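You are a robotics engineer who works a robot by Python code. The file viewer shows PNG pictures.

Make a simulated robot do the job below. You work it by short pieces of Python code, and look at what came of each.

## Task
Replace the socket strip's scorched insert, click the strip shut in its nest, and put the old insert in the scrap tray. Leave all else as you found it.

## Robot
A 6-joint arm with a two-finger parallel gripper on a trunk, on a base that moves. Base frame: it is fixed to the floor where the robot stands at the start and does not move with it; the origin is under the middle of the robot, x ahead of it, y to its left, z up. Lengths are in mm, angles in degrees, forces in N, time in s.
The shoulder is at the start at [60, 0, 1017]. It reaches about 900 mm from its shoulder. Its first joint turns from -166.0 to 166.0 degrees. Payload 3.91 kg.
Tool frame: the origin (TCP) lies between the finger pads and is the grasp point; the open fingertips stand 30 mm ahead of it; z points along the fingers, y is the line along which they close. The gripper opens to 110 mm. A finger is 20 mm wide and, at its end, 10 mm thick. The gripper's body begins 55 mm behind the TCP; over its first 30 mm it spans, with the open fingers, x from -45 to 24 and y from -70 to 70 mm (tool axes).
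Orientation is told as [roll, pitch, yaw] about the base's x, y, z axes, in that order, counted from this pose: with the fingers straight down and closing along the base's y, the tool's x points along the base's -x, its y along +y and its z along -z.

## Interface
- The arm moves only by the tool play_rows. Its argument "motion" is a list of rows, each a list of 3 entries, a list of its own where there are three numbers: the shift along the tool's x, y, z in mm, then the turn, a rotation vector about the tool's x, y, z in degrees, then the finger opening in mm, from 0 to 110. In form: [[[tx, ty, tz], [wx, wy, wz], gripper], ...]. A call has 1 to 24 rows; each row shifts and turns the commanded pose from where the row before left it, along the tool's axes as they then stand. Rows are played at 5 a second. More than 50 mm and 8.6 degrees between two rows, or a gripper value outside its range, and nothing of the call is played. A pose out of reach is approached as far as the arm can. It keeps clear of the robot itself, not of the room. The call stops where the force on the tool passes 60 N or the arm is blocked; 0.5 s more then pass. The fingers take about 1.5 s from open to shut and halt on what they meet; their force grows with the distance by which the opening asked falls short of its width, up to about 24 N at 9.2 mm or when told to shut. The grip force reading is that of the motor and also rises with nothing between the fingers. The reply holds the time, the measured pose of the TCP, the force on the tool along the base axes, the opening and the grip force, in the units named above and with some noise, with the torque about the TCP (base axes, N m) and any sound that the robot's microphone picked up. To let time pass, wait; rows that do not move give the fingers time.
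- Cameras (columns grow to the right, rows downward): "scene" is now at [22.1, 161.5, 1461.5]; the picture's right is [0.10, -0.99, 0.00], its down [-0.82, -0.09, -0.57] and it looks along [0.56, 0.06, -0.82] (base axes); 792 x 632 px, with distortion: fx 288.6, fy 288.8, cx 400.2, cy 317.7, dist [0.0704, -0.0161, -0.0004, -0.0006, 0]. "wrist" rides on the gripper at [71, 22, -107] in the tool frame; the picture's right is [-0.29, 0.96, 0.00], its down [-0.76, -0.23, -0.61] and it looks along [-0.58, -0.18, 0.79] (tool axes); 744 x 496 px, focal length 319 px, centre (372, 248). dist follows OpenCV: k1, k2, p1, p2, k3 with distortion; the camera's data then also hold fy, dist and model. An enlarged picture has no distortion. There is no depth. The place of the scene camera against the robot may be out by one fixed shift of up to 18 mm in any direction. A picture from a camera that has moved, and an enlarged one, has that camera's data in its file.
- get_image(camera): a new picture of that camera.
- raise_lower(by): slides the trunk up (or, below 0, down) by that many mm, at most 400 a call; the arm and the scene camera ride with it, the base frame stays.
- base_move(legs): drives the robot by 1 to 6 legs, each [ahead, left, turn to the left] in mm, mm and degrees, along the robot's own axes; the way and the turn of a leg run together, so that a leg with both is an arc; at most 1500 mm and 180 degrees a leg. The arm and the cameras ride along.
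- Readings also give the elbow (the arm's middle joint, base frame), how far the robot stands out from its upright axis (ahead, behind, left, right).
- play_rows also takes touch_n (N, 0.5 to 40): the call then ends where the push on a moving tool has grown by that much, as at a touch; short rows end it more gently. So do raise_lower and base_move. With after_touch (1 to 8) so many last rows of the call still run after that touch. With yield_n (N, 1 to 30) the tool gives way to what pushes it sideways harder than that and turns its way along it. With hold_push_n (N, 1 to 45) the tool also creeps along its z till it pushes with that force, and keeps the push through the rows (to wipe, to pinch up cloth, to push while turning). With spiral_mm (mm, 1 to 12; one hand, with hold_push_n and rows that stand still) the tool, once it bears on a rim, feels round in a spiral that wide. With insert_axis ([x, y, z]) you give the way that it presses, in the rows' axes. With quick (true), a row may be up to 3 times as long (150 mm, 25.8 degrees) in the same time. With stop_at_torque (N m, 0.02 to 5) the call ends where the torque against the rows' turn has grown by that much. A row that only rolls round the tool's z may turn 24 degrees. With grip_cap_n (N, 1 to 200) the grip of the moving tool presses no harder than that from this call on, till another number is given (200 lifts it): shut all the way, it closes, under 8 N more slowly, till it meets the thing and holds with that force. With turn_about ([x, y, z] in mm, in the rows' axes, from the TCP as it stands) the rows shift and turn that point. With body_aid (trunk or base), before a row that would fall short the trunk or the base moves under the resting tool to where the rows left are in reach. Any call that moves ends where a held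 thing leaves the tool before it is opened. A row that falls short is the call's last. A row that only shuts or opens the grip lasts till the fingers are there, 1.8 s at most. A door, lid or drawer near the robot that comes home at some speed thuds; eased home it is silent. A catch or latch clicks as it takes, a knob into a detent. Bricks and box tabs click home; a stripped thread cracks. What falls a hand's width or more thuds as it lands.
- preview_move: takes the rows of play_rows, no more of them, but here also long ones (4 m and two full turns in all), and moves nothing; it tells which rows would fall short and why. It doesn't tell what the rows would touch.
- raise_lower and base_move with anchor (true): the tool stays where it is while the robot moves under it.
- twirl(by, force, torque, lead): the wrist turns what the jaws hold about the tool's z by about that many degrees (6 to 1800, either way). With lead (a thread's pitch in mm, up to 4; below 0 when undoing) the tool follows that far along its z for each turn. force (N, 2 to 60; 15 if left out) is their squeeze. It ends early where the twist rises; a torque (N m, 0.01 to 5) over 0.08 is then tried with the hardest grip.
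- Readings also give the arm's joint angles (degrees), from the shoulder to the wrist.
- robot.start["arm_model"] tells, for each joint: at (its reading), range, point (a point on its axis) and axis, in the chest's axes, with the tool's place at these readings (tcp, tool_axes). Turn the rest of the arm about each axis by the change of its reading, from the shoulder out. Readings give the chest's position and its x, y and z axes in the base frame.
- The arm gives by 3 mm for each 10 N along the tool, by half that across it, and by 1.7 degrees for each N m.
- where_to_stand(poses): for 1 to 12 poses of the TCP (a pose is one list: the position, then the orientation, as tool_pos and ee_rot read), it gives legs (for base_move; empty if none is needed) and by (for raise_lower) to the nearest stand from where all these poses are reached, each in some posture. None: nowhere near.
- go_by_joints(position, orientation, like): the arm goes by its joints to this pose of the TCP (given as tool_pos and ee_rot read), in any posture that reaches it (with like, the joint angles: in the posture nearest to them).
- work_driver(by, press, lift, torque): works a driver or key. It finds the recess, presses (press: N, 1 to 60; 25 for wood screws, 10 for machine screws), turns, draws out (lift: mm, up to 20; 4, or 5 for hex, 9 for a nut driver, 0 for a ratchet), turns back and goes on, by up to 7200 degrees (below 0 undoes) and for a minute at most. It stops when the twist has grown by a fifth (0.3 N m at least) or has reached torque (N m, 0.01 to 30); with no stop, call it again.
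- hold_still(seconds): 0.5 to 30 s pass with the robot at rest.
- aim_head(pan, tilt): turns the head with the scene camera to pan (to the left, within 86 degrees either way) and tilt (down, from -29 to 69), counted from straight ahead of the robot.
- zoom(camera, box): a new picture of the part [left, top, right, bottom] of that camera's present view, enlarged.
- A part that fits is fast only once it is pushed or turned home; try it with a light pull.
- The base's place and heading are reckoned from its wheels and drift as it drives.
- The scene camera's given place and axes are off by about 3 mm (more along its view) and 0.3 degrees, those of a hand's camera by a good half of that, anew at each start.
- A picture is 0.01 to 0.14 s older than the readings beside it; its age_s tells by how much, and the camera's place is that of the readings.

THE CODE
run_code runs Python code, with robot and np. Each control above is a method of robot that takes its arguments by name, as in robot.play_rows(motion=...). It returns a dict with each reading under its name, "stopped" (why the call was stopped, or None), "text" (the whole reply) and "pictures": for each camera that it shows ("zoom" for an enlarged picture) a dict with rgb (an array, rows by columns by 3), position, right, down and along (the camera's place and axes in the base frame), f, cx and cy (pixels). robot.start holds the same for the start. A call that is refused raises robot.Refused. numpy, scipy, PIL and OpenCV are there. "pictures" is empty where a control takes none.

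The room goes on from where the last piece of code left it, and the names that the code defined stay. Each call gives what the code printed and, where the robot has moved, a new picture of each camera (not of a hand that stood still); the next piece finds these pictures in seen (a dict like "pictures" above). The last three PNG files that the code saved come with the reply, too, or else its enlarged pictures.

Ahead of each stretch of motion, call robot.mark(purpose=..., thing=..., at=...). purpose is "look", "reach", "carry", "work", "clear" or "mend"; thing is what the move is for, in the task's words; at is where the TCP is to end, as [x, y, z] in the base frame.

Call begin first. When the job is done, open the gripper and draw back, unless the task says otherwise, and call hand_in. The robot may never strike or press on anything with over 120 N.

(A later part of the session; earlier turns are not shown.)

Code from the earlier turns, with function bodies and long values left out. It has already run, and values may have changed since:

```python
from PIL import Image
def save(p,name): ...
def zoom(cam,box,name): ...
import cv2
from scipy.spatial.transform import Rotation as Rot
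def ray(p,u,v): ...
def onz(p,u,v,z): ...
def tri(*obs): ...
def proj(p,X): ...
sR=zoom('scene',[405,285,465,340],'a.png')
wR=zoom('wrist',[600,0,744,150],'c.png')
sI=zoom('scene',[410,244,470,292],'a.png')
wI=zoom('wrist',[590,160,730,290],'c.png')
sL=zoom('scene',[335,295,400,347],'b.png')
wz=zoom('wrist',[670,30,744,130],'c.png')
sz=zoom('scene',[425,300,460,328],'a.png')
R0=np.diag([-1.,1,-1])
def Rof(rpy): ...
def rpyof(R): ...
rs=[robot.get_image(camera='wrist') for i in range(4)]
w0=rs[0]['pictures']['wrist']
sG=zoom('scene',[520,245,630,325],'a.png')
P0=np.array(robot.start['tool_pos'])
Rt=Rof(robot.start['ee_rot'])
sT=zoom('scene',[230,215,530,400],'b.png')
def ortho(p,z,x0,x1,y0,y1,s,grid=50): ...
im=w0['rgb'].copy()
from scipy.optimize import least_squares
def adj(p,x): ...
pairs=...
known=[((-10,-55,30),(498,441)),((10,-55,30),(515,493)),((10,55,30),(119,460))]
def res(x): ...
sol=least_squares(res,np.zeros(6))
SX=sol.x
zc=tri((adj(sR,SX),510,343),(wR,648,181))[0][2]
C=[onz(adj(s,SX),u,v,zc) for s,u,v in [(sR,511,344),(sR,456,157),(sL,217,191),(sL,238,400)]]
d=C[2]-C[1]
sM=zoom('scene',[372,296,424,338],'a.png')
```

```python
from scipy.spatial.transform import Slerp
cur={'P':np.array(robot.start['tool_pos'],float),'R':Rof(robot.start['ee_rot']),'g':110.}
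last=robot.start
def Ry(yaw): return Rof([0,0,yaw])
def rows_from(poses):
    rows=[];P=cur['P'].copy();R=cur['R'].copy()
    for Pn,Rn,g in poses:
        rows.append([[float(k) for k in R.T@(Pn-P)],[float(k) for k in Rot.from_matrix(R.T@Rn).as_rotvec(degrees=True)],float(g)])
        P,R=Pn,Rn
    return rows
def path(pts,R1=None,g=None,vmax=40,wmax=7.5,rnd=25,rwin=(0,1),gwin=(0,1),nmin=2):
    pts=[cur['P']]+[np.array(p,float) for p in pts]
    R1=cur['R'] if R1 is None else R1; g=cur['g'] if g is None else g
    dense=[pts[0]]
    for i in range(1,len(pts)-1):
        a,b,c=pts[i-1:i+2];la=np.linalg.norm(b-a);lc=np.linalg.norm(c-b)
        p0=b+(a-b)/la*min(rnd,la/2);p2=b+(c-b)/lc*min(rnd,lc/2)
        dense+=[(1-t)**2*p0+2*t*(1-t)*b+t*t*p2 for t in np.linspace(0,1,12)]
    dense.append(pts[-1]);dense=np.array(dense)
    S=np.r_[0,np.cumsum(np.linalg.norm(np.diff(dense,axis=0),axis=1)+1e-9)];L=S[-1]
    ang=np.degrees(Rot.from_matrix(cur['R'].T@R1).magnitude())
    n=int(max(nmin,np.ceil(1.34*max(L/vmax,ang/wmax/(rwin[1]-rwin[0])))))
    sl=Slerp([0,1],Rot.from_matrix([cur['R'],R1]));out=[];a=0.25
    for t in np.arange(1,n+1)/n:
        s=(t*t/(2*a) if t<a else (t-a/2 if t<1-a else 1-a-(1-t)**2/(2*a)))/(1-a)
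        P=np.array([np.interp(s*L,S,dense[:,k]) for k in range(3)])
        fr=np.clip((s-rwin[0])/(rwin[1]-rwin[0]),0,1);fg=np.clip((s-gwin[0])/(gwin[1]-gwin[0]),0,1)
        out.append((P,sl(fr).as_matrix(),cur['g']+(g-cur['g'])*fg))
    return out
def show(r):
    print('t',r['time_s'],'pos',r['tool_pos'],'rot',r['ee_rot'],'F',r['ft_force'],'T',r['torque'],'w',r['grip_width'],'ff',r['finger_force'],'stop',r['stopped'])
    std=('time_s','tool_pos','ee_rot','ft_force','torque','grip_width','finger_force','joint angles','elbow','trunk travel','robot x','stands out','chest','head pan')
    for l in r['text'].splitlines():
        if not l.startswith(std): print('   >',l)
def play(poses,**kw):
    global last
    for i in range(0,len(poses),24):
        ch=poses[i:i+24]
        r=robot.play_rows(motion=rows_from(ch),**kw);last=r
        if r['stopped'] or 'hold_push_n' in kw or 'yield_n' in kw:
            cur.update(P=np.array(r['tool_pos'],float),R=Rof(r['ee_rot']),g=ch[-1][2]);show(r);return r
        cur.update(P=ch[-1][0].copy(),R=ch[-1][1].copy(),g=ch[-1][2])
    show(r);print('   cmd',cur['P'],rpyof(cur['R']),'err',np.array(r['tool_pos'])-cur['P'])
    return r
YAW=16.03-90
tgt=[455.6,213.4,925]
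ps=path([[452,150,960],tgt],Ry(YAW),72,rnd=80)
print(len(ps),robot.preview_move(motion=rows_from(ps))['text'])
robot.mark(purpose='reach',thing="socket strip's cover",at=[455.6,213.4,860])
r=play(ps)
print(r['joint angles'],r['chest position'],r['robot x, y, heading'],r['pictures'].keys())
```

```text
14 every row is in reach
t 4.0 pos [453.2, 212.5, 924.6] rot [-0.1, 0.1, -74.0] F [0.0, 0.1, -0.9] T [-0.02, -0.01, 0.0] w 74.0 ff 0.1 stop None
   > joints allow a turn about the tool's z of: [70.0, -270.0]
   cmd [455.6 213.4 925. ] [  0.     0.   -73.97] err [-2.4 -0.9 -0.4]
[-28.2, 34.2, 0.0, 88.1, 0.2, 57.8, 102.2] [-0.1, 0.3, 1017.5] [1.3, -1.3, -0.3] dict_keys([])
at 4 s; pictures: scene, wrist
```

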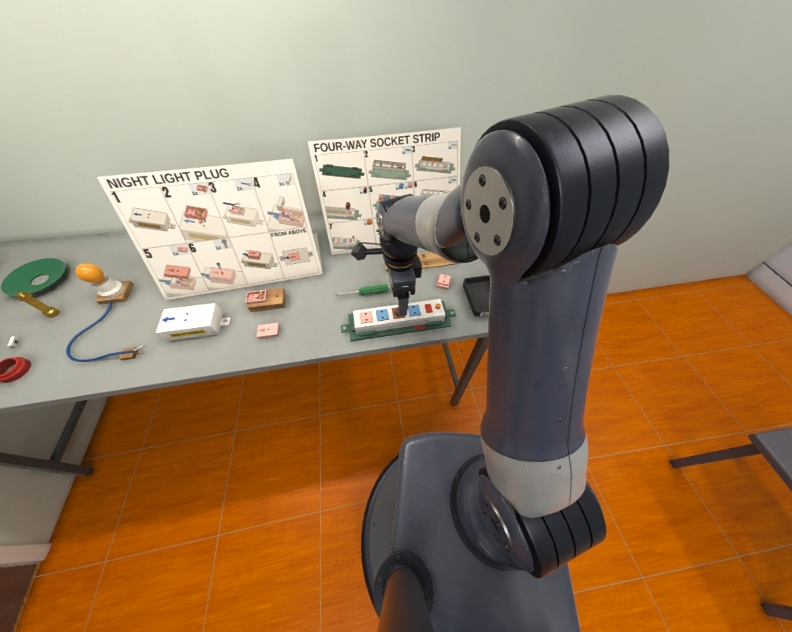

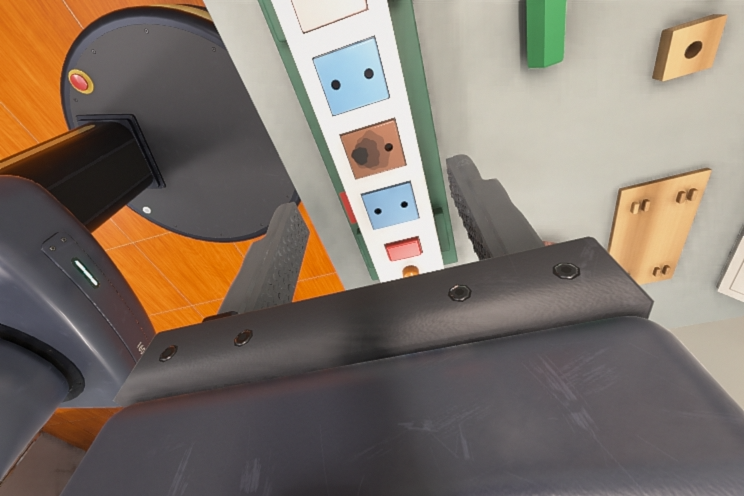

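```python
w1=seen['wrist'];print({k:v for k,v in w1.items() if k!='rgb'});print({k:v for k,v in seen['scene'].items() if k!='rgb'})
w1a=zoom('wrist',[270,20,450,140],'a.png')
w1b=zoom('wrist',[300,165,480,285],'b.png')
w1c=zoom('wrist',[560,160,744,295],'c.png')
def blobs(p,thr=60,amin=60,amax=5000):
    g=p['rgb'].max(2);m=(g<thr).astype(np.uint8)
    m=cv2.morphologyEx(m,cv2.MORPH_CLOSE,np.ones((5,5),np.uint8))
    cs,_=cv2.findContours(m,cv2.RETR_EXTERNAL,cv2.CHAIN_APPROX_NONE);out=[]
    for c in cs:
        h=cv2.convexHull(c);a=cv2.contourArea(h)
        if amin<a<amax and len(c)>10:
            (x,y),(w,hh),an=cv2.fitEllipse(c);M=cv2.moments(h)
            if hh/w<2.2: out.append((round(M['m10']/M['m00'],1),round(M['m01']/M['m00'],1),round(w,1),round(hh,1)))
    return out
for p in (w1a,w1b,sM,sL,sI,wI): print(blobs(p,100))
```

```text
{'position': array([ 455.1,  287.5, 1031.8]), 'right': array([ 1.  , -0.02, -0.  ]), 'down': array([-0.01, -0.8 ,  0.61]), 'along': array([-0.01, -0.61, -0.8 ]), 'f': 319.4, 'cx': 372.0, 'cy': 248.0, 'age_s': 0.044}
{'position': array([  22.2,  162.7, 1461.4]), 'right': array([ 0.1 , -0.99,  0.  ]), 'down': array([-0.82, -0.09, -0.57]), 'along': array([ 0.56,  0.06, -0.82]), 'f': 288.6, 'cx': 400.2, 'cy': 317.7, 'fy': 288.8, 'dist': array([ 0.07, -0.02, -0.  , -0.  ,  0.  ]), 'model': 'radial', 'age_s': 0.021}
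[]
[(321.8, 191.1, 26.5, 31.0), (431.0, 163.0, 27.3, 31.8), (252.3, 31.4, 51.8, 72.0)]
[(162.0, 322.0, 24.4, 30.4), (643.6, 253.5, 24.4, 30.2), (146.9, 232.6, 24.4, 30.0), (385.9, 199.3, 24.9, 31.2), (622.1, 165.9, 23.9, 29.9), (713.0, 234.9, 36.4, 37.7)]
[(379.4, 300.3, 19.1, 23.8), (577.5, 271.9, 19.9, 24.4), (370.0, 227.1, 18.5, 23.9), (761.9, 226.6, 66.0, 71.1), (565.2, 199.6, 19.2, 24.0), (758.6, 172.8, 20.1, 24.9)]
[(440.0, 490.0, 16.2, 22.6), (457.9, 428.2, 16.1, 22.7)]
[(526.7, 395.1, 29.4, 44.9), (369.1, 227.3, 11.8, 22.4), (400.1, 164.5, 12.4, 23.7)]
at 4 s; pictures: a.png, b.png, c.png
```

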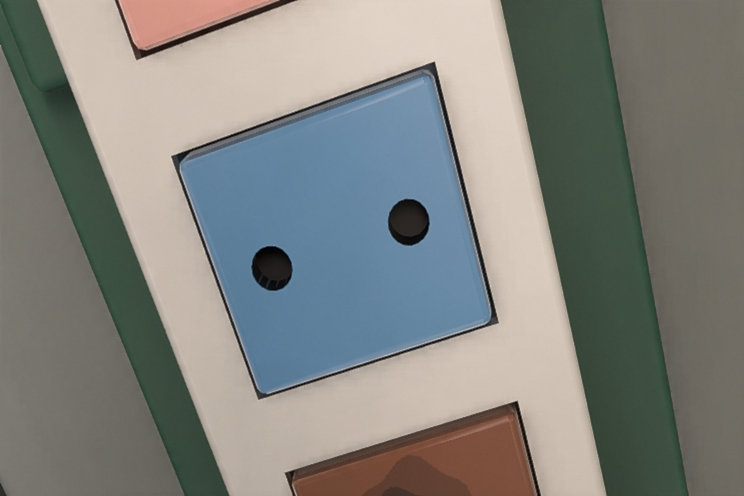

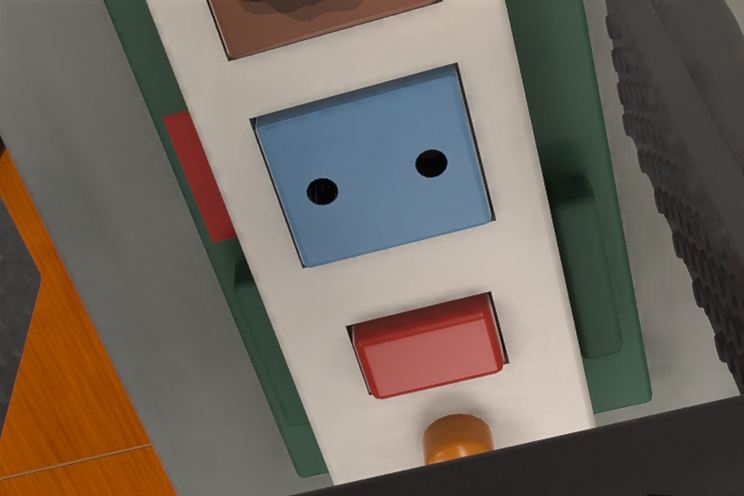

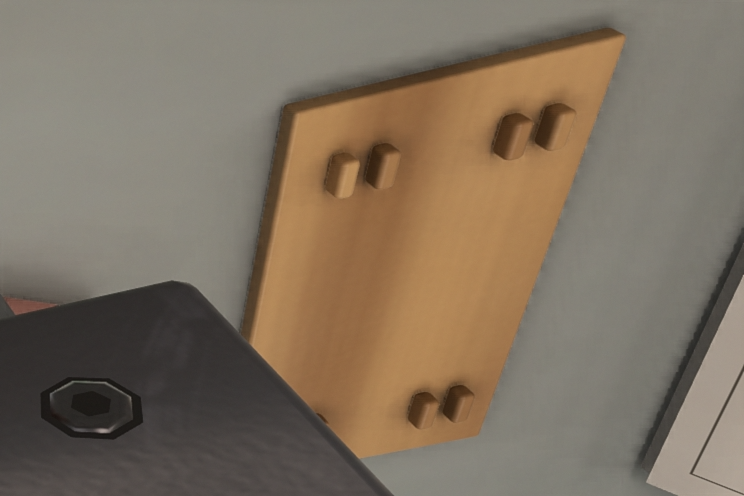

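```python
print(blobs(w1a,70))
H=[((w1a,271.8,268.2),(sM,162,322)),((w1a,408.5,221.8),(sM,146.9,232.6)),((w1b,321.8,191.1),(sM,643.6,253.5)),((w1b,431,163),(sM,622.1,165.9))]
for w,(s,u,v) in H: print(tri(w,(adj(s,SX),u,v)))
for z in (836,837,838,839,840):
    X=[onz(*w,z) for w,_ in H]
    print(z,np.linalg.norm(X[0]-X[1]),np.linalg.norm(X[2]-X[3]),np.linalg.norm(X[0]+X[1]-X[2]-X[3])/2,np.mean(X,0))
d=X[0]+X[1]-X[2]-X[3];print(np.degrees(np.arctan2(-d[0],d[1])))
print('window corners')
for w,(s,u,v) in [((w1a,172,156),(sM,79,381)),((w1a,435,63),(sM,54,215)),((w1a,498,323),(sM,231,190)),((w1a,258,399),(sM,259,355)),((w1b,250,119),(sM,565,311)),((w1b,458,63),(sM,527,149)),((w1b,495,220),(sM,700,125)),((w1b,303,267),(sM,740,286))]: print(tri(w,(adj(s,SX),u,v)))
print('board',tri((w1c,293,111),(wI,590,258)),tri((w1c,293,111),(adj(sI,SX),147,316)))
print('board2',tri((w1c,624,37),(wI,589,400)),tri((w1c,624,37),(adj(sI,SX),94,128)))
```

```text
[(292.7, 479.4, 19.1, 21.6), (62.4, 100.4, 27.8, 59.9)]
(array([434.14, 253.03, 839.68]), [0.06, 0.06])
(array([452.26, 258.22, 839.84]), [0.11, 0.11])
(array([456.82, 172.84, 839.91]), [0.39, 0.39])
(array([474.92, 178.05, 840.08]), [0.37, 0.37])
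836 19.20947747082052 19.19561252022475 84.60619104877799 [454.43 214.2  836.  ]
837 19.111369822859235 19.09757568406429 84.17408588509677 [454.43 214.57 837.  ]
838 19.013262174897957 18.999538847903708 83.7419807214156 [454.44 214.95 838.  ]
839 18.91515452693661 18.901502011743254 83.30987555773441 [454.44 215.32 839.  ]
840 18.81704687897539 18.803465175582787 82.87777039405324 [454.44 215.69 840.  ]
15.671700991681314
window corners
(array([422.26, 265.7 , 837.18]), [0.03, 0.03])
(array([455.87, 275.16, 837.45]), [0.15, 0.15])
(array([464.18, 245.37, 837.88]), [0.04, 0.04])
(array([430.55, 236.  , 837.64]), [0.01, 0.01])
(array([445.11, 185.29, 837.49]), [0.34, 0.34])
(array([478.56, 194.96, 837.81]), [0.24, 0.24])
(array([486.81, 165.25, 837.83]), [0.53, 0.53])
(array([453.44, 155.85, 837.52]), [0.44, 0.44])
board (array([653.84, 165.18, 800.13]), [1.72, 1.72]) (array([650.84, 166.74, 802.92]), [1.24, 1.24])
board2 (array([714.36, 181.58, 800.05]), [1.04, 1.04]) (array([710.49, 183.35, 803.72]), [1.19, 1.19])
at 4 s; pictures: none, as the robot has not moved
```

```python
TH=15.7;YAW=TH-90
et=np.array([np.cos(np.radians(TH)),np.sin(np.radians(TH)),0]);es=np.array([-et[1],et[0],0]);ez=np.array([0,0,1.])
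O=np.array([454.4,214.8,0])
def st(X): X=np.array(X,float)-O; return np.array([X@es,X@et,X@ez]).T
def W(s,t,z): return O+s*es+t*et+z*ez
def sync(): cur.update(P=np.array(last['tool_pos'],float),R=Rof(last['ee_rot']))
sync()
tgt=W(-4,0,860)
r=play(path([tgt],Ry(YAW),64,vmax=20))
w2=zoom('wrist',[250,110,490,270],'a.png')
s2=zoom('scene',[372,296,424,338],'b.png')
```

```text
t 5.4 pos [455.8, 210.5, 859.8] rot [0.2, -0.2, -74.0] F [0.5, -1.4, -0.6] T [0.02, 0.01, 0.03] w 65.0 ff 0.1 stop None
   > joints allow a turn about the tool's z of: [70.0, -270.0]
   cmd [455.48 210.95 860.  ] [  0.    0.  -74.3] err [ 0.32 -0.45 -0.2 ]
at 5 s; pictures: scene, wrist, a.png, b.png
```

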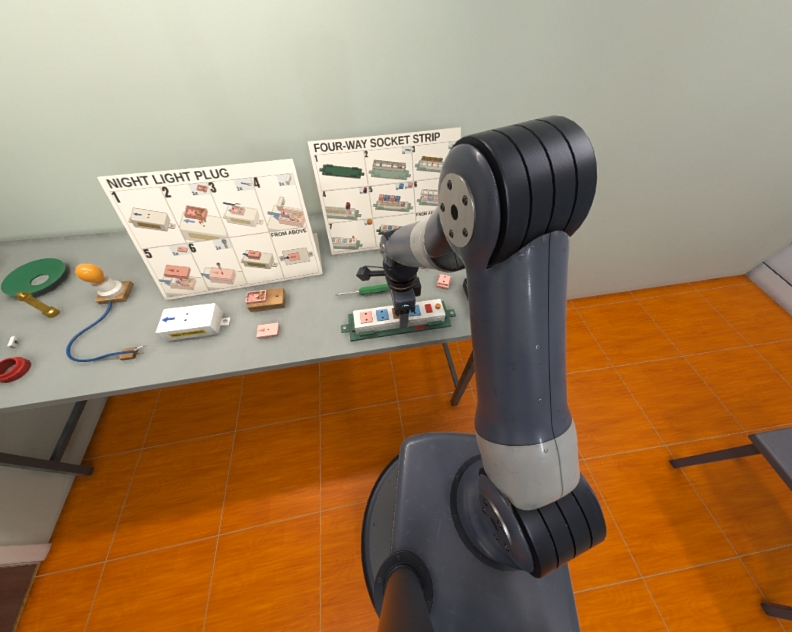

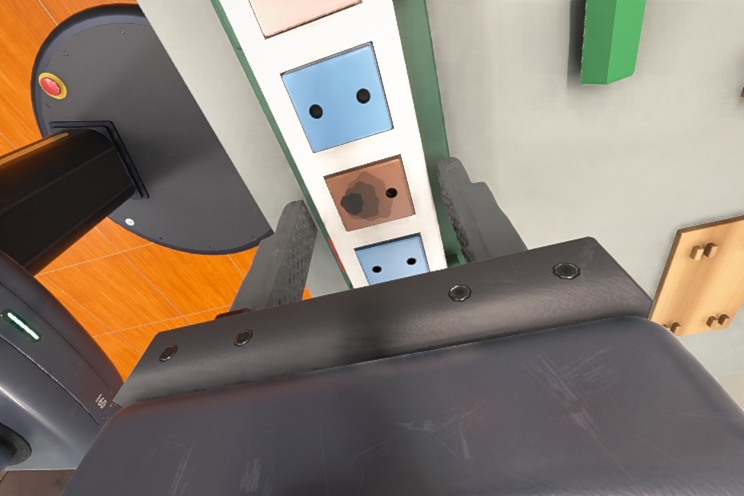

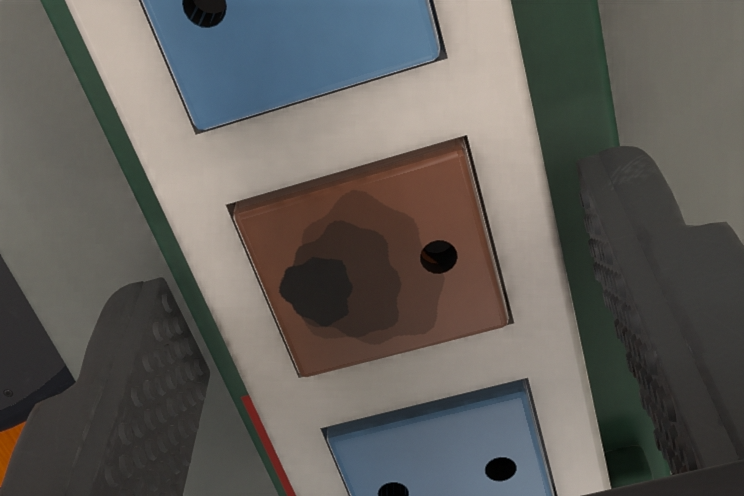

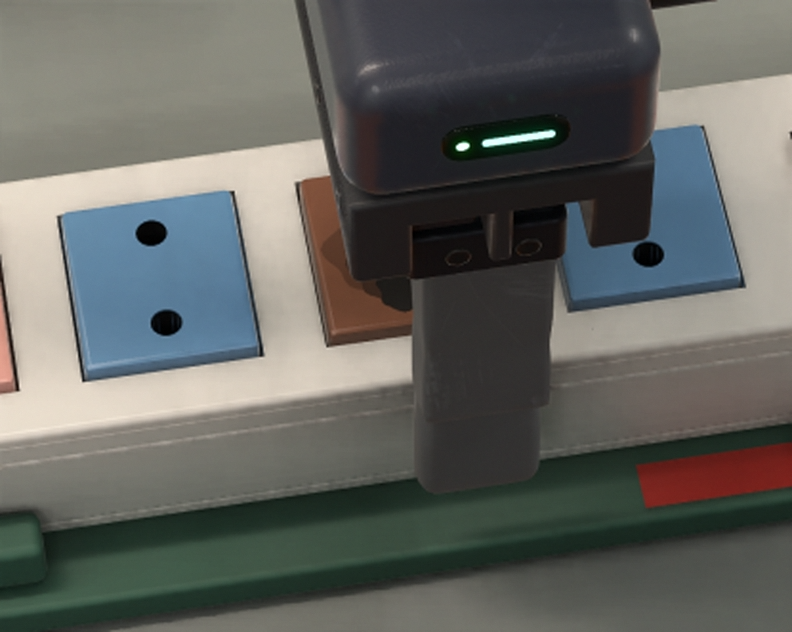

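```python
def hole(p,u,v,rad=45):
    u=int(u);v=int(v);x0=max(u-rad,0);y0=max(v-rad,0)
    g=p['rgb'][y0:v+rad,x0:u+rad].astype(float).max(2)
    g=cv2.resize(g,None,fx=4,fy=4,interpolation=cv2.INTER_CUBIC)
    bg=np.median(np.r_[g[0],g[-1],g[:,0],g[:,-1]]);lo=np.percentile(g,4)
    m=(g<lo+(bg-lo)*0.6).astype(np.uint8)
    cs,_=cv2.findContours(m,cv2.RETR_EXTERNAL,cv2.CHAIN_APPROX_NONE)
    c=max(cs,key=lambda c:cv2.contourArea(c)*(cv2.pointPolygonTest(c,((u-x0)*4.,(v-y0)*4.),True)>-60))
    (x,y),(w,h),a=cv2.fitEllipse(c)
    return (x0+(x+.5)/4-.5,y0+(y+.5)/4-.5)
w2a=zoom('wrist',[260,30,440,150],'a.png');w2b=zoom('wrist',[330,210,450,290],'b.png')
HP=[W(42,-9.5,837.6),W(42,9.5,837.6),W(-42,-9.5,837.6),W(-42,9.5,837.6)]
o1=[(p,*hole(p,*proj(p,X))) for p,X in zip((w1a,w1a,w1b,w1b),HP)]
o2=[(p,*hole(p,*proj(p,X),55)) for p,X in zip((w2a,w2a,w2b,w2b),HP)]
print([o[1:] for o in o1],[o[1:] for o in o2])
for a,b in zip(o1,o2): print(st(tri(a,b)[0]),tri(a,b)[1])
for o in(o1,o2):
  for z in (837,838,839):
    X=[onz(*w,z) for w in o];d=X[0]+X[1]-X[2]-X[3]
    print(z,np.linalg.norm(X[0]-X[1]),np.linalg.norm(X[2]-X[3]),np.linalg.norm(d)/2,st(np.mean(X,0)),np.degrees(np.arctan2(-d[0],d[1])))
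# side lines on front face (scene)
def ont(p,u,v,t):
    o,d=ray(p,u,v);return st(o+d*(t-(o-O)@et)/(d@et))
q=adj(sz,SX);t0=st(onz(q,438,325,835.5))[1]
print(t0,[ont(q,u,v,t0) for u,v in[(438,325),(436,334),(431,355),(413,437)]])
def ons(p,u,v,s):
    o,d=ray(p,u,v);return st(o+d*(s-(o-O)@es)/(d@es))
s0=st(onz(wz,600,300,835.5))[0]
print([ons(wz,u,v,s0) for u,v in[(600,300),(581,300),(553,300),(428,120)]])
q=adj(s2,SX);t0=st(onz(q,400,383,835.5))[1];print('edge',t0,'tip',ont(q,478,490,t0-5.5-8),ont(q,478,490,t0-5.5-10))
print(w2a['position'],last['tool_pos'])
```

```text
[(271.5320701599121, 267.89844512939453), (408.2377395629883, 221.72027587890625), (321.9269142150879, 191.1877212524414), (430.92312240600586, 163.04562377929688)] [(230.84999465942383, 336.4501190185547), (426.4712829589844, 272.2903060913086), (290.16226959228516, 367.09488677978516), (504.9163589477539, 317.859619140625)]
[ 44.27  -6.28 856.52] [0.52, 0.52]
[ 46.48  11.41 869.35] [0.11, 0.11]
[-36.31  -7.91 847.5 ] [0.06, 0.06]
[-36.26   9.98 847.51] [0.09, 0.09]
837 19.102569098382496 19.06725325762185 84.21949789400833 [ -0.22  -0.04 837.  ] 15.689819429842213
838 19.004506628678243 18.969372080734626 83.78715960913149 [  0.14   0.06 838.  ] 15.689819429842228
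839 18.90644415897405 18.871490903847466 83.35482132425464 [  0.5    0.17 839.  ] 15.689819429842265
837 19.319556311646007 19.283441560872934 85.20458553598998 [ -2.61  -0.68 837.  ] 15.819517365915125
838 19.172078782549537 19.13623971689682 84.5541688525091 [ -2.08  -0.53 838.  ] 15.819517365915063
839 19.024601253452968 18.989037872920704 83.90375216902827 [ -1.56  -0.37 839.  ] 15.819517365915107
-23.999567574771625 [array([-119.41,  -24.  ,  835.5 ]), array([-119.42,  -24.  ,  833.04]), array([-119.39,  -24.  ,  827.25]), array([-119.52,  -24.  ,  803.89])]
[array([-118.06,    2.56,  835.5 ]), array([-118.06,    3.32,  832.25]), array([-118.06,    4.47,  827.31]), array([-118.06,  -20.02,  804.43])]
edge -25.13150211165823 tip [ -6.74 -38.63 819.52] [ -6.35 -40.63 822.79]
[455.3 283.6 968. ] [455.8, 210.5, 859.8]
at 5 s; pictures: a.png, b.png
```

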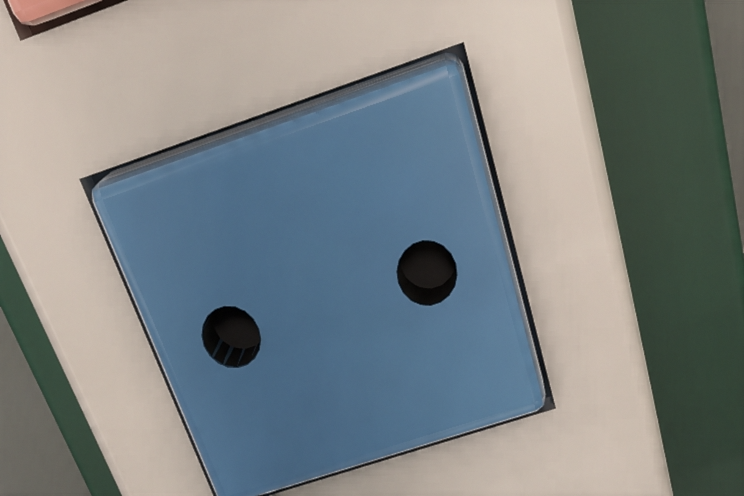

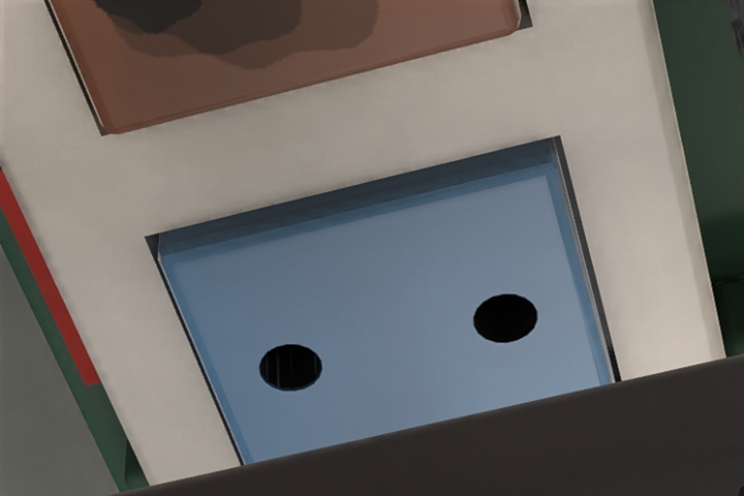

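```python
def camtool(p,r):
    R=Rof(r['ee_rot']);P=np.array(r['tool_pos'])
    return R.T@(p['position']-P),[R.T@p[k]*100 for k in('right','down','along')]
print(camtool(w0,robot.start));print(camtool(w2,last))
CP=np.array([71.4,22.2,-107.5]);CA={k:R0.T@w0[k] for k in('right','down','along')}
def T(p):
    q=dict(p);q['position']=CP.copy();q.update(CA);return q
q=T(w2)
print('tips',onz(q,163,278,30),onz(q,210,375,30),onz(q,583,160,30))
print('edges',onz(q,66,0,23.8),onz(q,297,495,23.8),onz(q,512,0,23.8),onz(q,610,488,23.8))
a=zoom('wrist',[265,185,335,255],'a.png');b=zoom('wrist',[415,145,495,215],'b.png');c=zoom('scene',[393,312,417,334],'c.png')
fa,fb,fc=a,b,c
```

```text
(array([  71.5,   22.3, -107.6]), [array([-29.06,  95.68,   0.  ]), array([-76.04, -23.1 , -60.7 ]), array([-58.08, -17.65,  79.47])])
(array([  70.03,   20.05, -108.38]), [array([-28.99,  95.71,  -0.  ]), array([-76.06, -23.04, -60.69]), array([-58.08, -17.58,  79.47])])
tips [  8.96 -32.01  30.  ] [-10.21 -32.12  30.  ] [ 8.99 34.23 30.  ]
edges [ 51.45 -24.81  23.8 ] [-34.65 -24.96  23.8 ] [35.19 28.74 23.8 ] [-49.03  28.    23.8 ]
at 5 s; pictures: a.png, b.png, c.png
```

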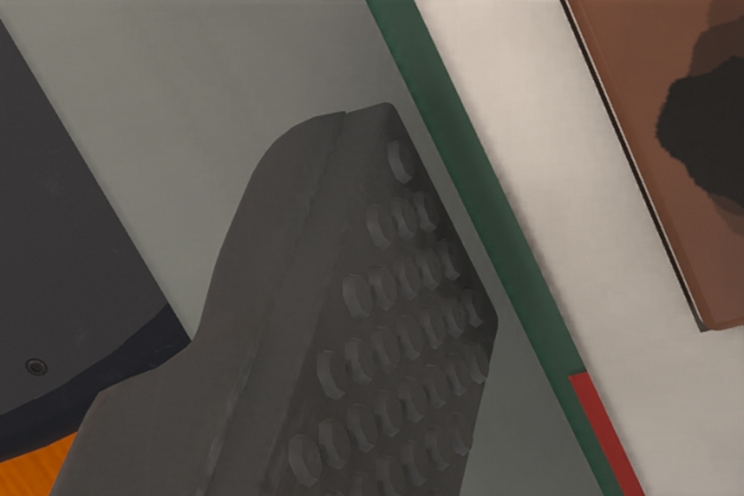

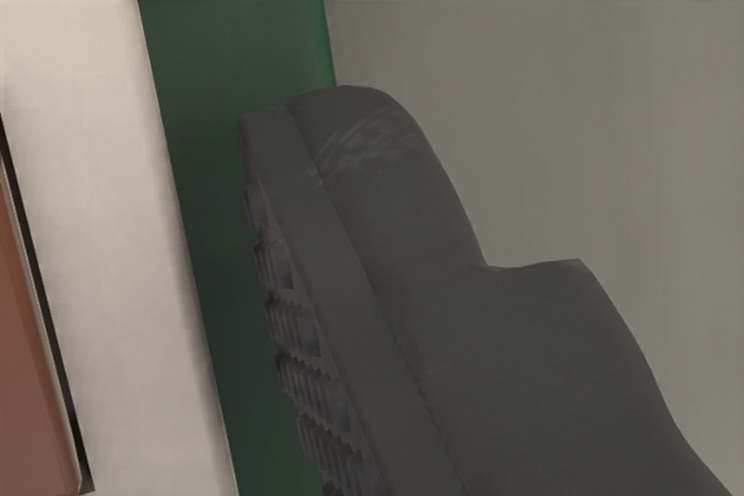

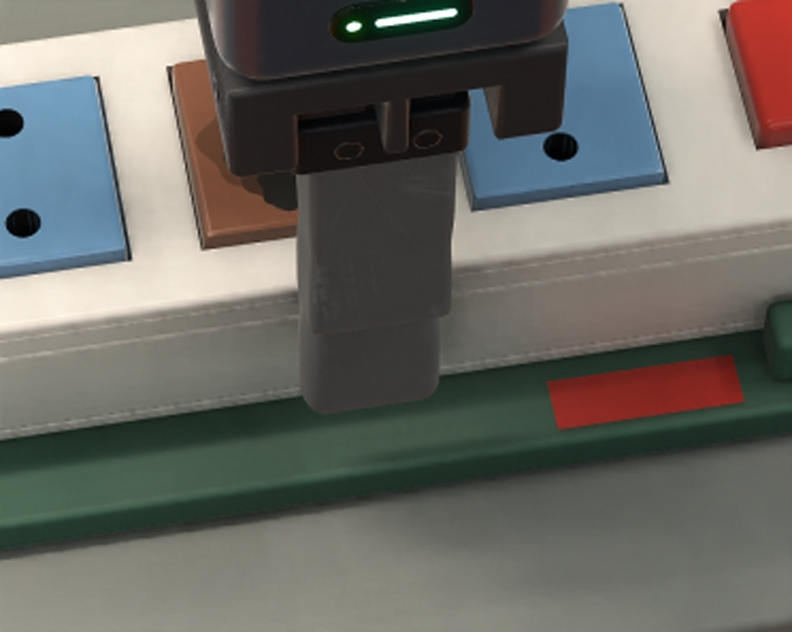

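```python
print(seen['wrist']['position'],fa['position'],seen['scene']['position'],fc['position'],s2['position'])
for x in(280,370,470):
    col=fc['rgb'][:,x-2:x+3].astype(float).mean((1,2));print(x,[(v,int(col[v])) for v in range(250,425,4)])
def onx(p,u,v,x):
    o,d=ray(p,u,v);return o+d*(x-o[0])/d[0]
q=T(fb)
for uv in[(238,118),(287,103),(345,86),(420,130),(487,265),(580,260),(450,470)]: print(uv,onx(q,*uv,9.3))
q=T(fa)
for uv in[(390,102),(346,112),(270,145),(195,340),(100,392),(205,490)]: print(uv,onx(q,*uv,9.3))
print(onz(q,390,102,30),onz(q,498,320,30),onz(T(fb),238,118,30))
```

```text
[455.3 283.6 968. ] [455.3 283.6 968. ] [  22.4  162.7 1461.4] [  22.4  162.7 1461.4] [  22.4  162.7 1461.4]
280 [(250, 200), (254, 205), (258, 207), (262, 210), (266, 212), (270, 213), (274, 212), (278, 212), (282, 213), (286, 194), (290, 159), (294, 110), (298, 96), (302, 99), (306, 94), (310, 95), (314, 96), (318, 103), (322, 94), (326, 94), (330, 98), (334, 98), (338, 99), (342, 100), (346, 102), (350, 103), (354, 104), (358, 106), (362, 106), (366, 102), (370, 102), (374, 101), (378, 101), (382, 98), (386, 97), (390, 103), (394, 94), (398, 66), (402, 29), (406, 37), (410, 38), (414, 40), (418, 40), (422, 42)]
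370 [(250, 56), (254, 55), (258, 55), (262, 54), (266, 57), (270, 56), (274, 55), (278, 56), (282, 56), (286, 55), (290, 55), (294, 55), (298, 55), (302, 55), (306, 56), (310, 55), (314, 55), (318, 55), (322, 56), (326, 56), (330, 53), (334, 54), (338, 54), (342, 54), (346, 54), (350, 53), (354, 54), (358, 54), (362, 56), (366, 55), (370, 56), (374, 56), (378, 56), (382, 57), (386, 55), (390, 56), (394, 56), (398, 56), (402, 56), (406, 55), (410, 45), (414, 48), (418, 55), (422, 67)]
470 [(250, 175), (254, 177), (258, 167), (262, 145), (266, 108), (270, 86), (274, 98), (278, 93), (282, 96), (286, 96), (290, 105), (294, 99), (298, 96), (302, 95), (306, 96), (310, 98), (314, 99), (318, 99), (322, 98), (326, 97), (330, 98), (334, 96), (338, 98), (342, 97), (346, 98), (350, 99), (354, 97), (358, 96), (362, 111), (366, 98), (370, 77), (374, 31), (378, 39), (382, 41), (386, 42), (390, 44), (394, 46), (398, 49), (402, 53), (406, 60), (410, 68), (414, 71), (418, 71), (422, 72)]
(238, 118) [ 9.3  33.37 29.84]
(287, 103) [ 9.3  36.51 30.02]
(345, 86) [ 9.3  40.19 30.12]
(420, 130) [ 9.3  42.91 21.24]
(487, 265) [ 9.3  42.49  3.38]
(580, 260) [ 9.3  46.8   1.37]
(450, 470) [  9.3   36.32 -14.8 ]
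(390, 102) [  9.3  -31.8   29.58]
(346, 112) [  9.3  -35.16  29.95]
(270, 145) [  9.3  -40.47  28.12]
(195, 340) [  9.3  -39.82   4.42]
(100, 392) [  9.3  -45.22   1.26]
(205, 490) [  9.3  -34.87 -11.87]
[  9.11 -31.97  30.  ] [ -9.74 -31.9   30.  ] [ 9.23 33.38 30.  ]
at 5 s; pictures: none, as the robot has not moved
```

```python
def toolfromcam(p):
    A=np.array([p[k] for k in('right','down','along')]).T;B=np.array([CA[k] for k in('right','down','along')]).T
    R=Rot.from_matrix(A@np.linalg.inv(B)).as_matrix();return np.array(p['position'])-R@CP,R
def now():
    p=robot.get_image(camera='wrist')['pictures']['wrist'];P,R=toolfromcam(p);print('   now',P,'st',st(P),rpyof(R));return P,R
now()
P=cur['P']+1.4*et+1.6*ez
r=play([(P,cur['R'],60),(P,cur['R'],58),(P,cur['R'],42),(P,cur['R'],42)])
now()
w3=zoom('wrist',[250,110,490,270],'a.png')
s3=zoom('scene',[393,312,417,334],'b.png')
```

```text
now [454.18 208.6  860.66] st [ -5.91  -1.89 860.66] [  0.21  -0.19 -73.95]
t 6.6 pos [457.4, 211.0, 862.7] rot [0.0, -0.1, -74.0] F [-2.6, -0.6, 0.2] T [0.04, 0.05, 0.02] w 53.6 ff 24.9 stop None
   > mean force: [-1.38, -0.06, 0.36]
   > joints allow a turn about the tool's z of: [70.0, -270.0]
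   cmd [456.83 211.33 861.6 ] [  0.    0.  -74.3] err [ 0.57 -0.33  1.1 ]
   now [457.37 209.51 862.23] st [ -5.9    1.43 862.23] [  0.01  -0.19 -74.  ]
at 7 s; pictures: scene, wrist, a.png, b.png
```

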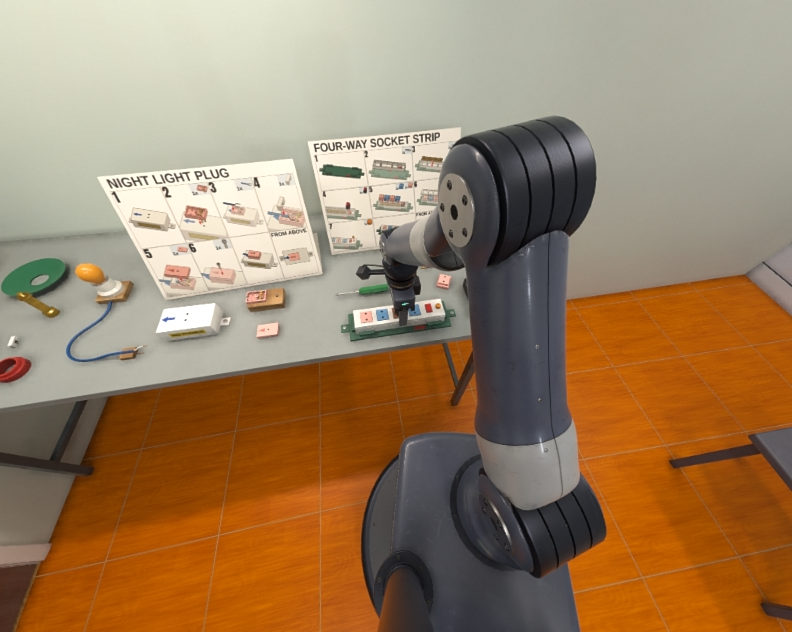

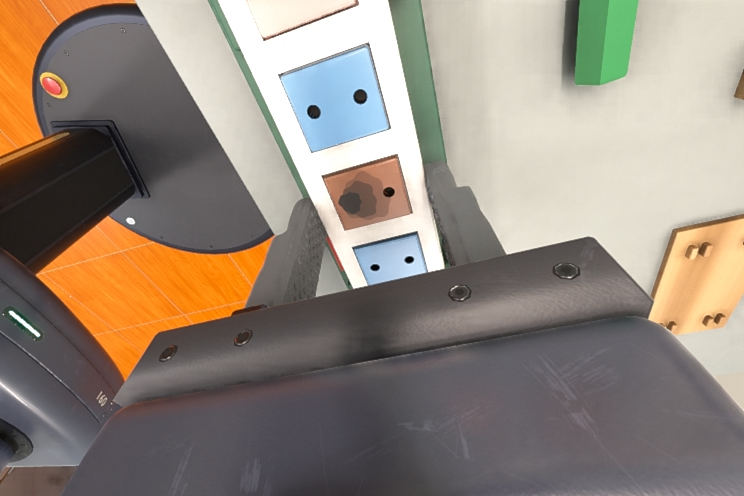

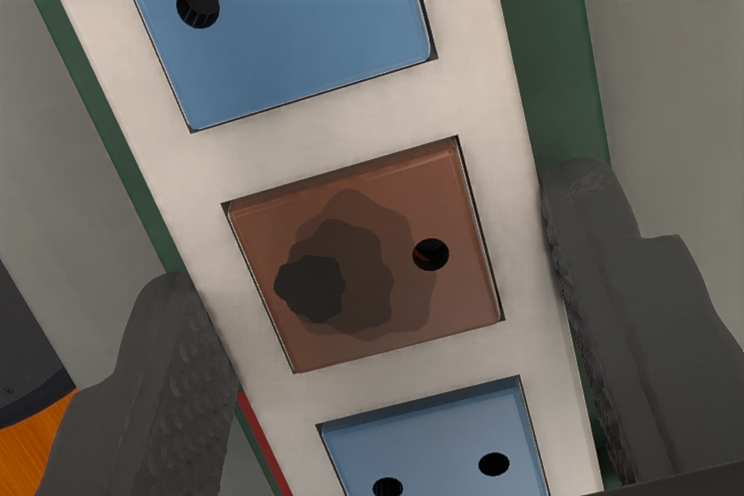

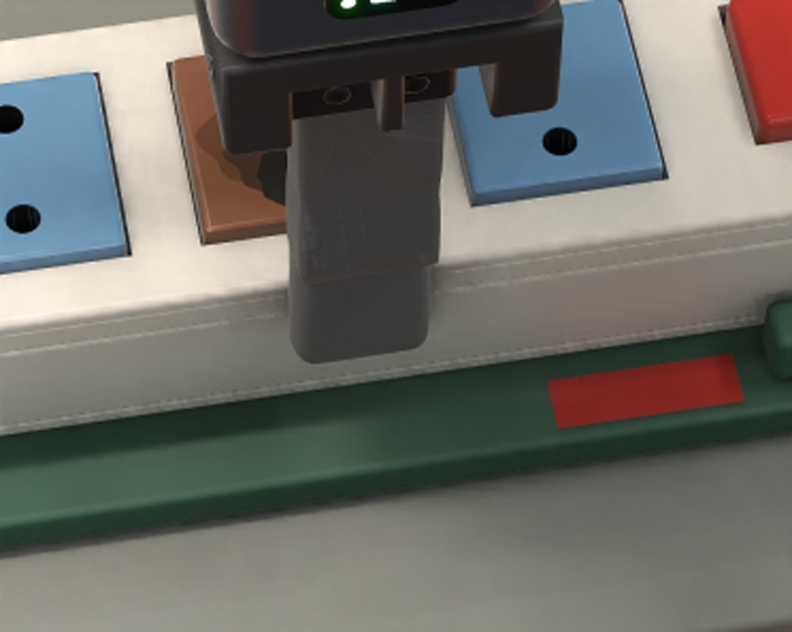

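```python
PG=cur['P'].copy()
w3a=zoom('wrist',[260,30,440,150],'a.png');w3b=zoom('wrist',[330,210,450,290],'b.png')
robot.mark(purpose='work',thing="socket strip's cover",at=list(PG+6*ez))
r=play([(PG+k*ez-0.3*et,cur['R'],42) for k in (1,2,3,4,5,6,6,6)],touch_n=25)
now()
w4=zoom('wrist',[250,110,490,270],'a.png')
s4=zoom('scene',[340,270,460,360],'b.png')
```

```text
t 8.4 pos [457.8, 211.8, 868.9] rot [0.1, -0.2, -74.0] F [-0.7, 0.9, -2.0] T [-0.04, 0.0, 0.0] w 53.6 ff 23.7 stop None
   > mean force: [-0.24, -0.43, -2.4]
   > joints allow a turn about the tool's z of: [70.0, -270.0]
   cmd [456.54 211.25 867.6 ] [  0.    0.  -74.3] err [1.26 0.55 1.3 ]
   now [456.25 210.32 868.24] st [ -4.81   0.57 868.24] [  0.    -0.35 -73.98]
at 8 s; pictures: scene, wrist, a.png, b.png
```

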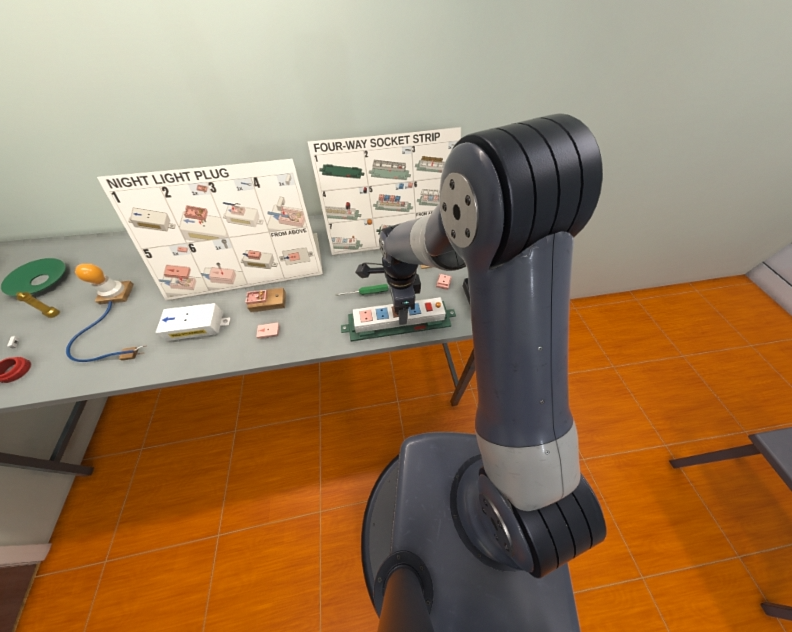

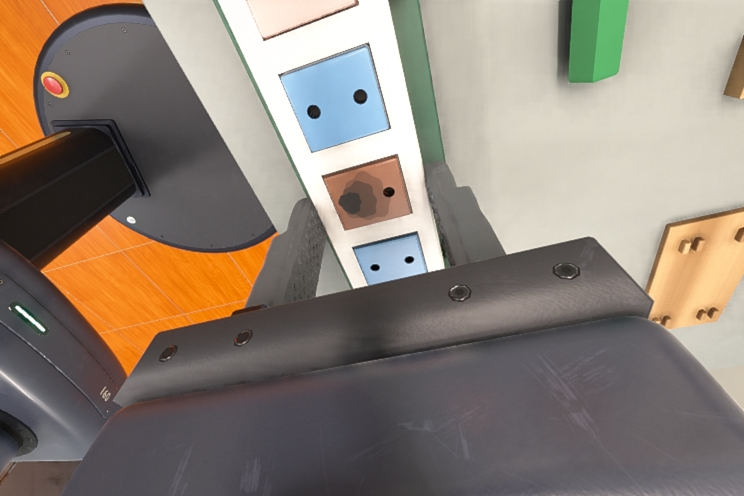

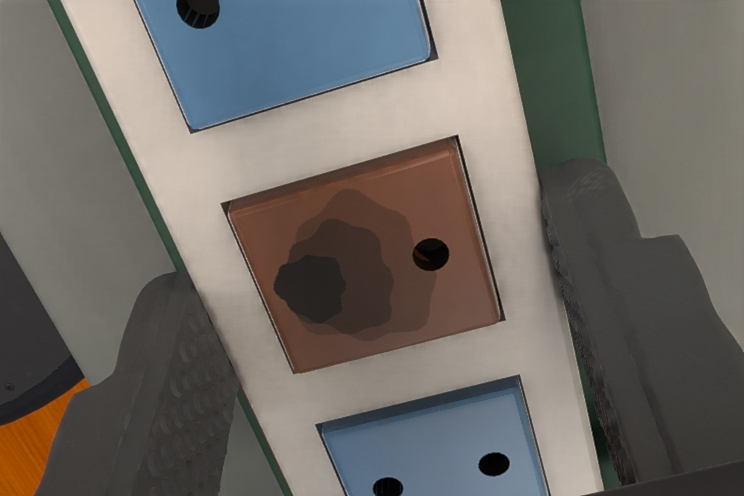

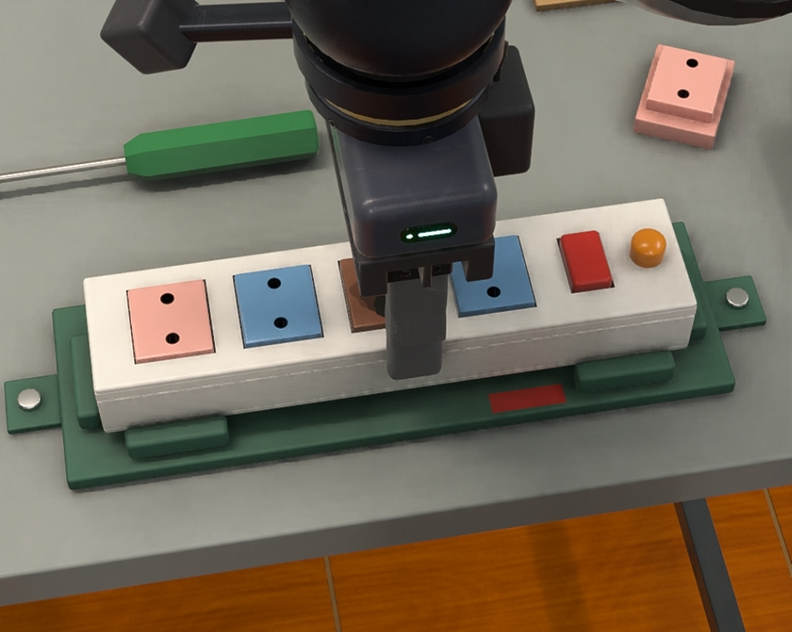

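```python
def enh(p,name,lo=15,hi=150):
    Image.fromarray(np.clip((p['rgb'].astype(float)-lo)*255/(hi-lo),0,255).astype(np.uint8)).save(name)
ga=zoom('wrist',[280,185,350,255],'a.png');gb=zoom('wrist',[400,150,490,280],'b.png');gc=zoom('scene',[395,314,413,330],'c.png')
enh(ga,'a.png');enh(gb,'b.png');enh(gc,'c.png')
print(ga['f'],gb['f'],gc['f'])
print(last['text'])
```

```text
2262.9 1218.5 4846.9
time_s: 8.4
tool_pos: [457.8, 211.8, 868.9]
ee_rot: [0.1, -0.2, -74.0]
ft_force: [-0.7, 0.9, -2.0]
mean force: [-0.24, -0.43, -2.4]
torque: [-0.04, 0.0, 0.0]
grip_width: 53.6
finger_force: 23.7
joint angles: [-28.0, 40.3, 0.0, 90.2, -0.3, 49.4, 102.2]
elbow: [247.0, 97.5, 1314.4]
joints allow a turn about the tool's z of: [70.0, -270.0]
trunk travel left (down, up): [-457.0, 133.0]
robot x, y, heading: [1.3, -1.3, -0.3]
stands out: [518.0, 296.0, 313.0, 296.0]
chest position: [0.1, 0.3, 1017.5]
chest axes: [[1.0, 0.0, -0.0008], [0.0, 1.0, -0.001], [0.0008, 0.001, 1.0]]
head pan, tilt: [6.0, 55.5]
at 8 s; pictures: a.png, b.png, c.png
```

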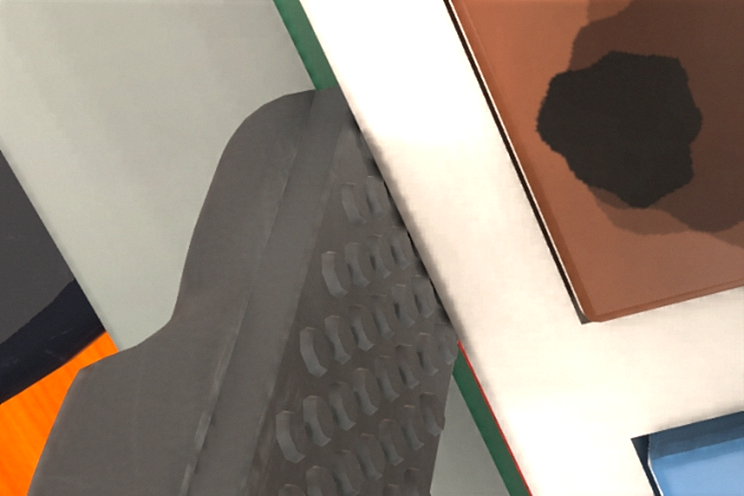

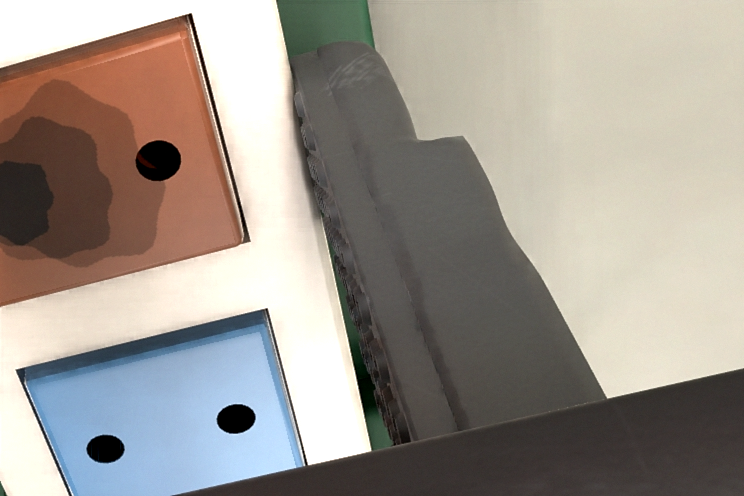

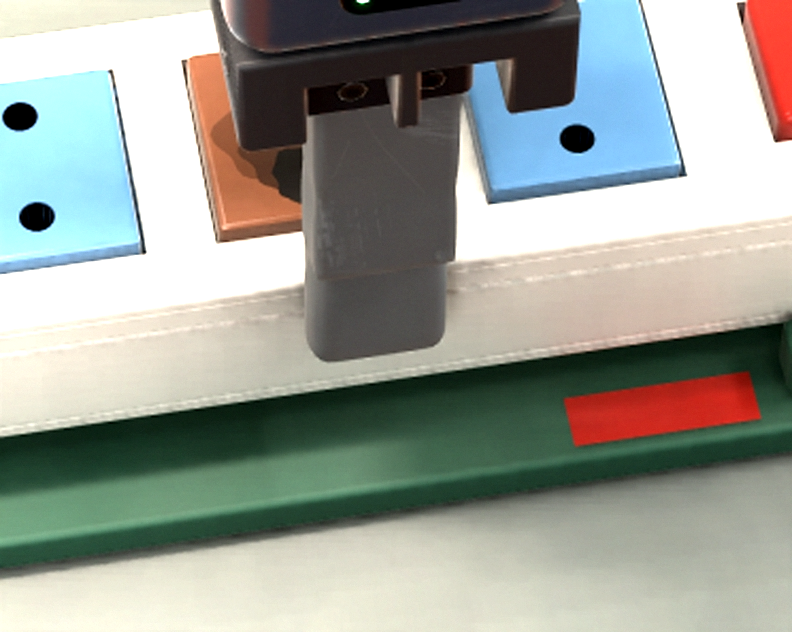

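```python
print(onx(T(ga),349,110,9.3),onx(T(ga),459,340,-10))
robot.mark(purpose='carry',thing="socket strip",at=list(PG))
r=play([(PG+k*ez-0.5*et,cur['R'],42) for k in (4,2,1,0)]+[(PG-0.5*et,cur['R'],66)])
tgt=W(120,75,885)
robot.mark(purpose='look',thing="socket strip's catch",at=list(tgt))
r=play(path([W(-4,1,890),tgt],vmax=30,rnd=14))
now()
```

```text
[  9.3  -26.32  25.58] [-10.   -26.16  25.37]
t 9.7 pos [457.8, 210.7, 862.6] rot [0.1, -0.2, -74.0] F [0.2, -0.7, -0.5] T [0.02, 0.01, 0.0] w 66.5 ff 0.0 stop None
   > joints allow a turn about the tool's z of: [70.0, -270.0]
   cmd [456.35 211.19 861.6 ] [  0.    0.  -74.3] err [ 1.45 -0.49  1.  ]
t 11.7 pos [496.6, 351.2, 884.2] rot [0.0, -0.3, -74.0] F [-0.3, 0.3, -0.3] T [-0.03, 0.02, 0.04] w 66.5 ff 0.0 stop None
   > joints allow a turn about the tool's z of: [60.0, -280.0]
   cmd [494.13 350.62 885.  ] [  0.    0.  -74.3] err [ 2.47  0.58 -0.8 ]
   now [495.58 349.81 883.57] st [118.83  76.18 883.57] [  0.06  -0.32 -73.95]
at 12 s; pictures: scene, wrist
```

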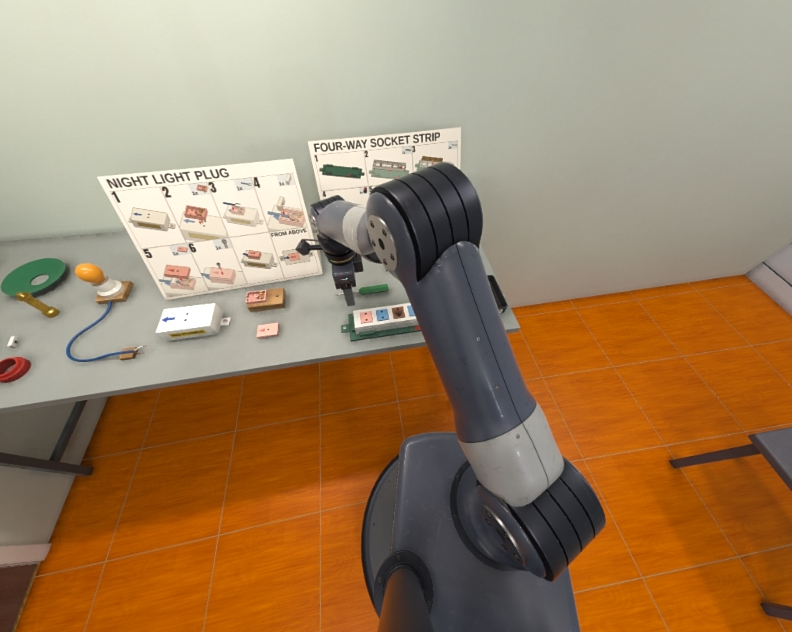

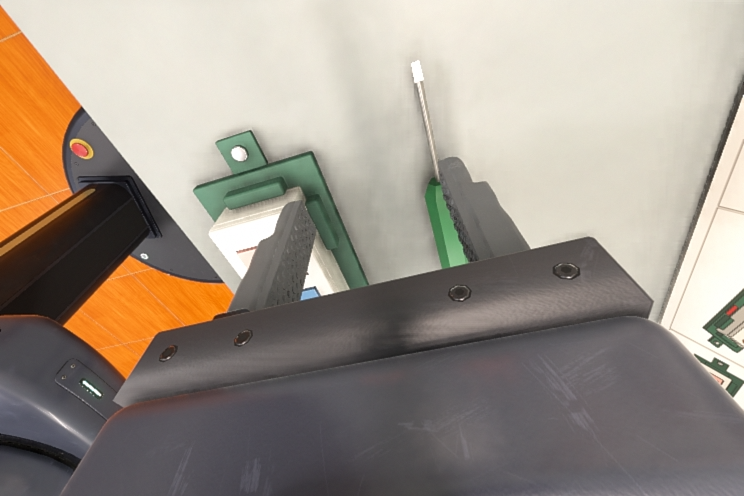

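```python
w5=seen['wrist']
w5a=zoom('wrist',[195,165,325,255],'a.png');w5b=zoom('wrist',[280,200,390,305],'b.png');w5c=zoom('wrist',[370,50,470,120],'c.png')
```

```text
at 12 s; pictures: a.png, b.png, c.png
```

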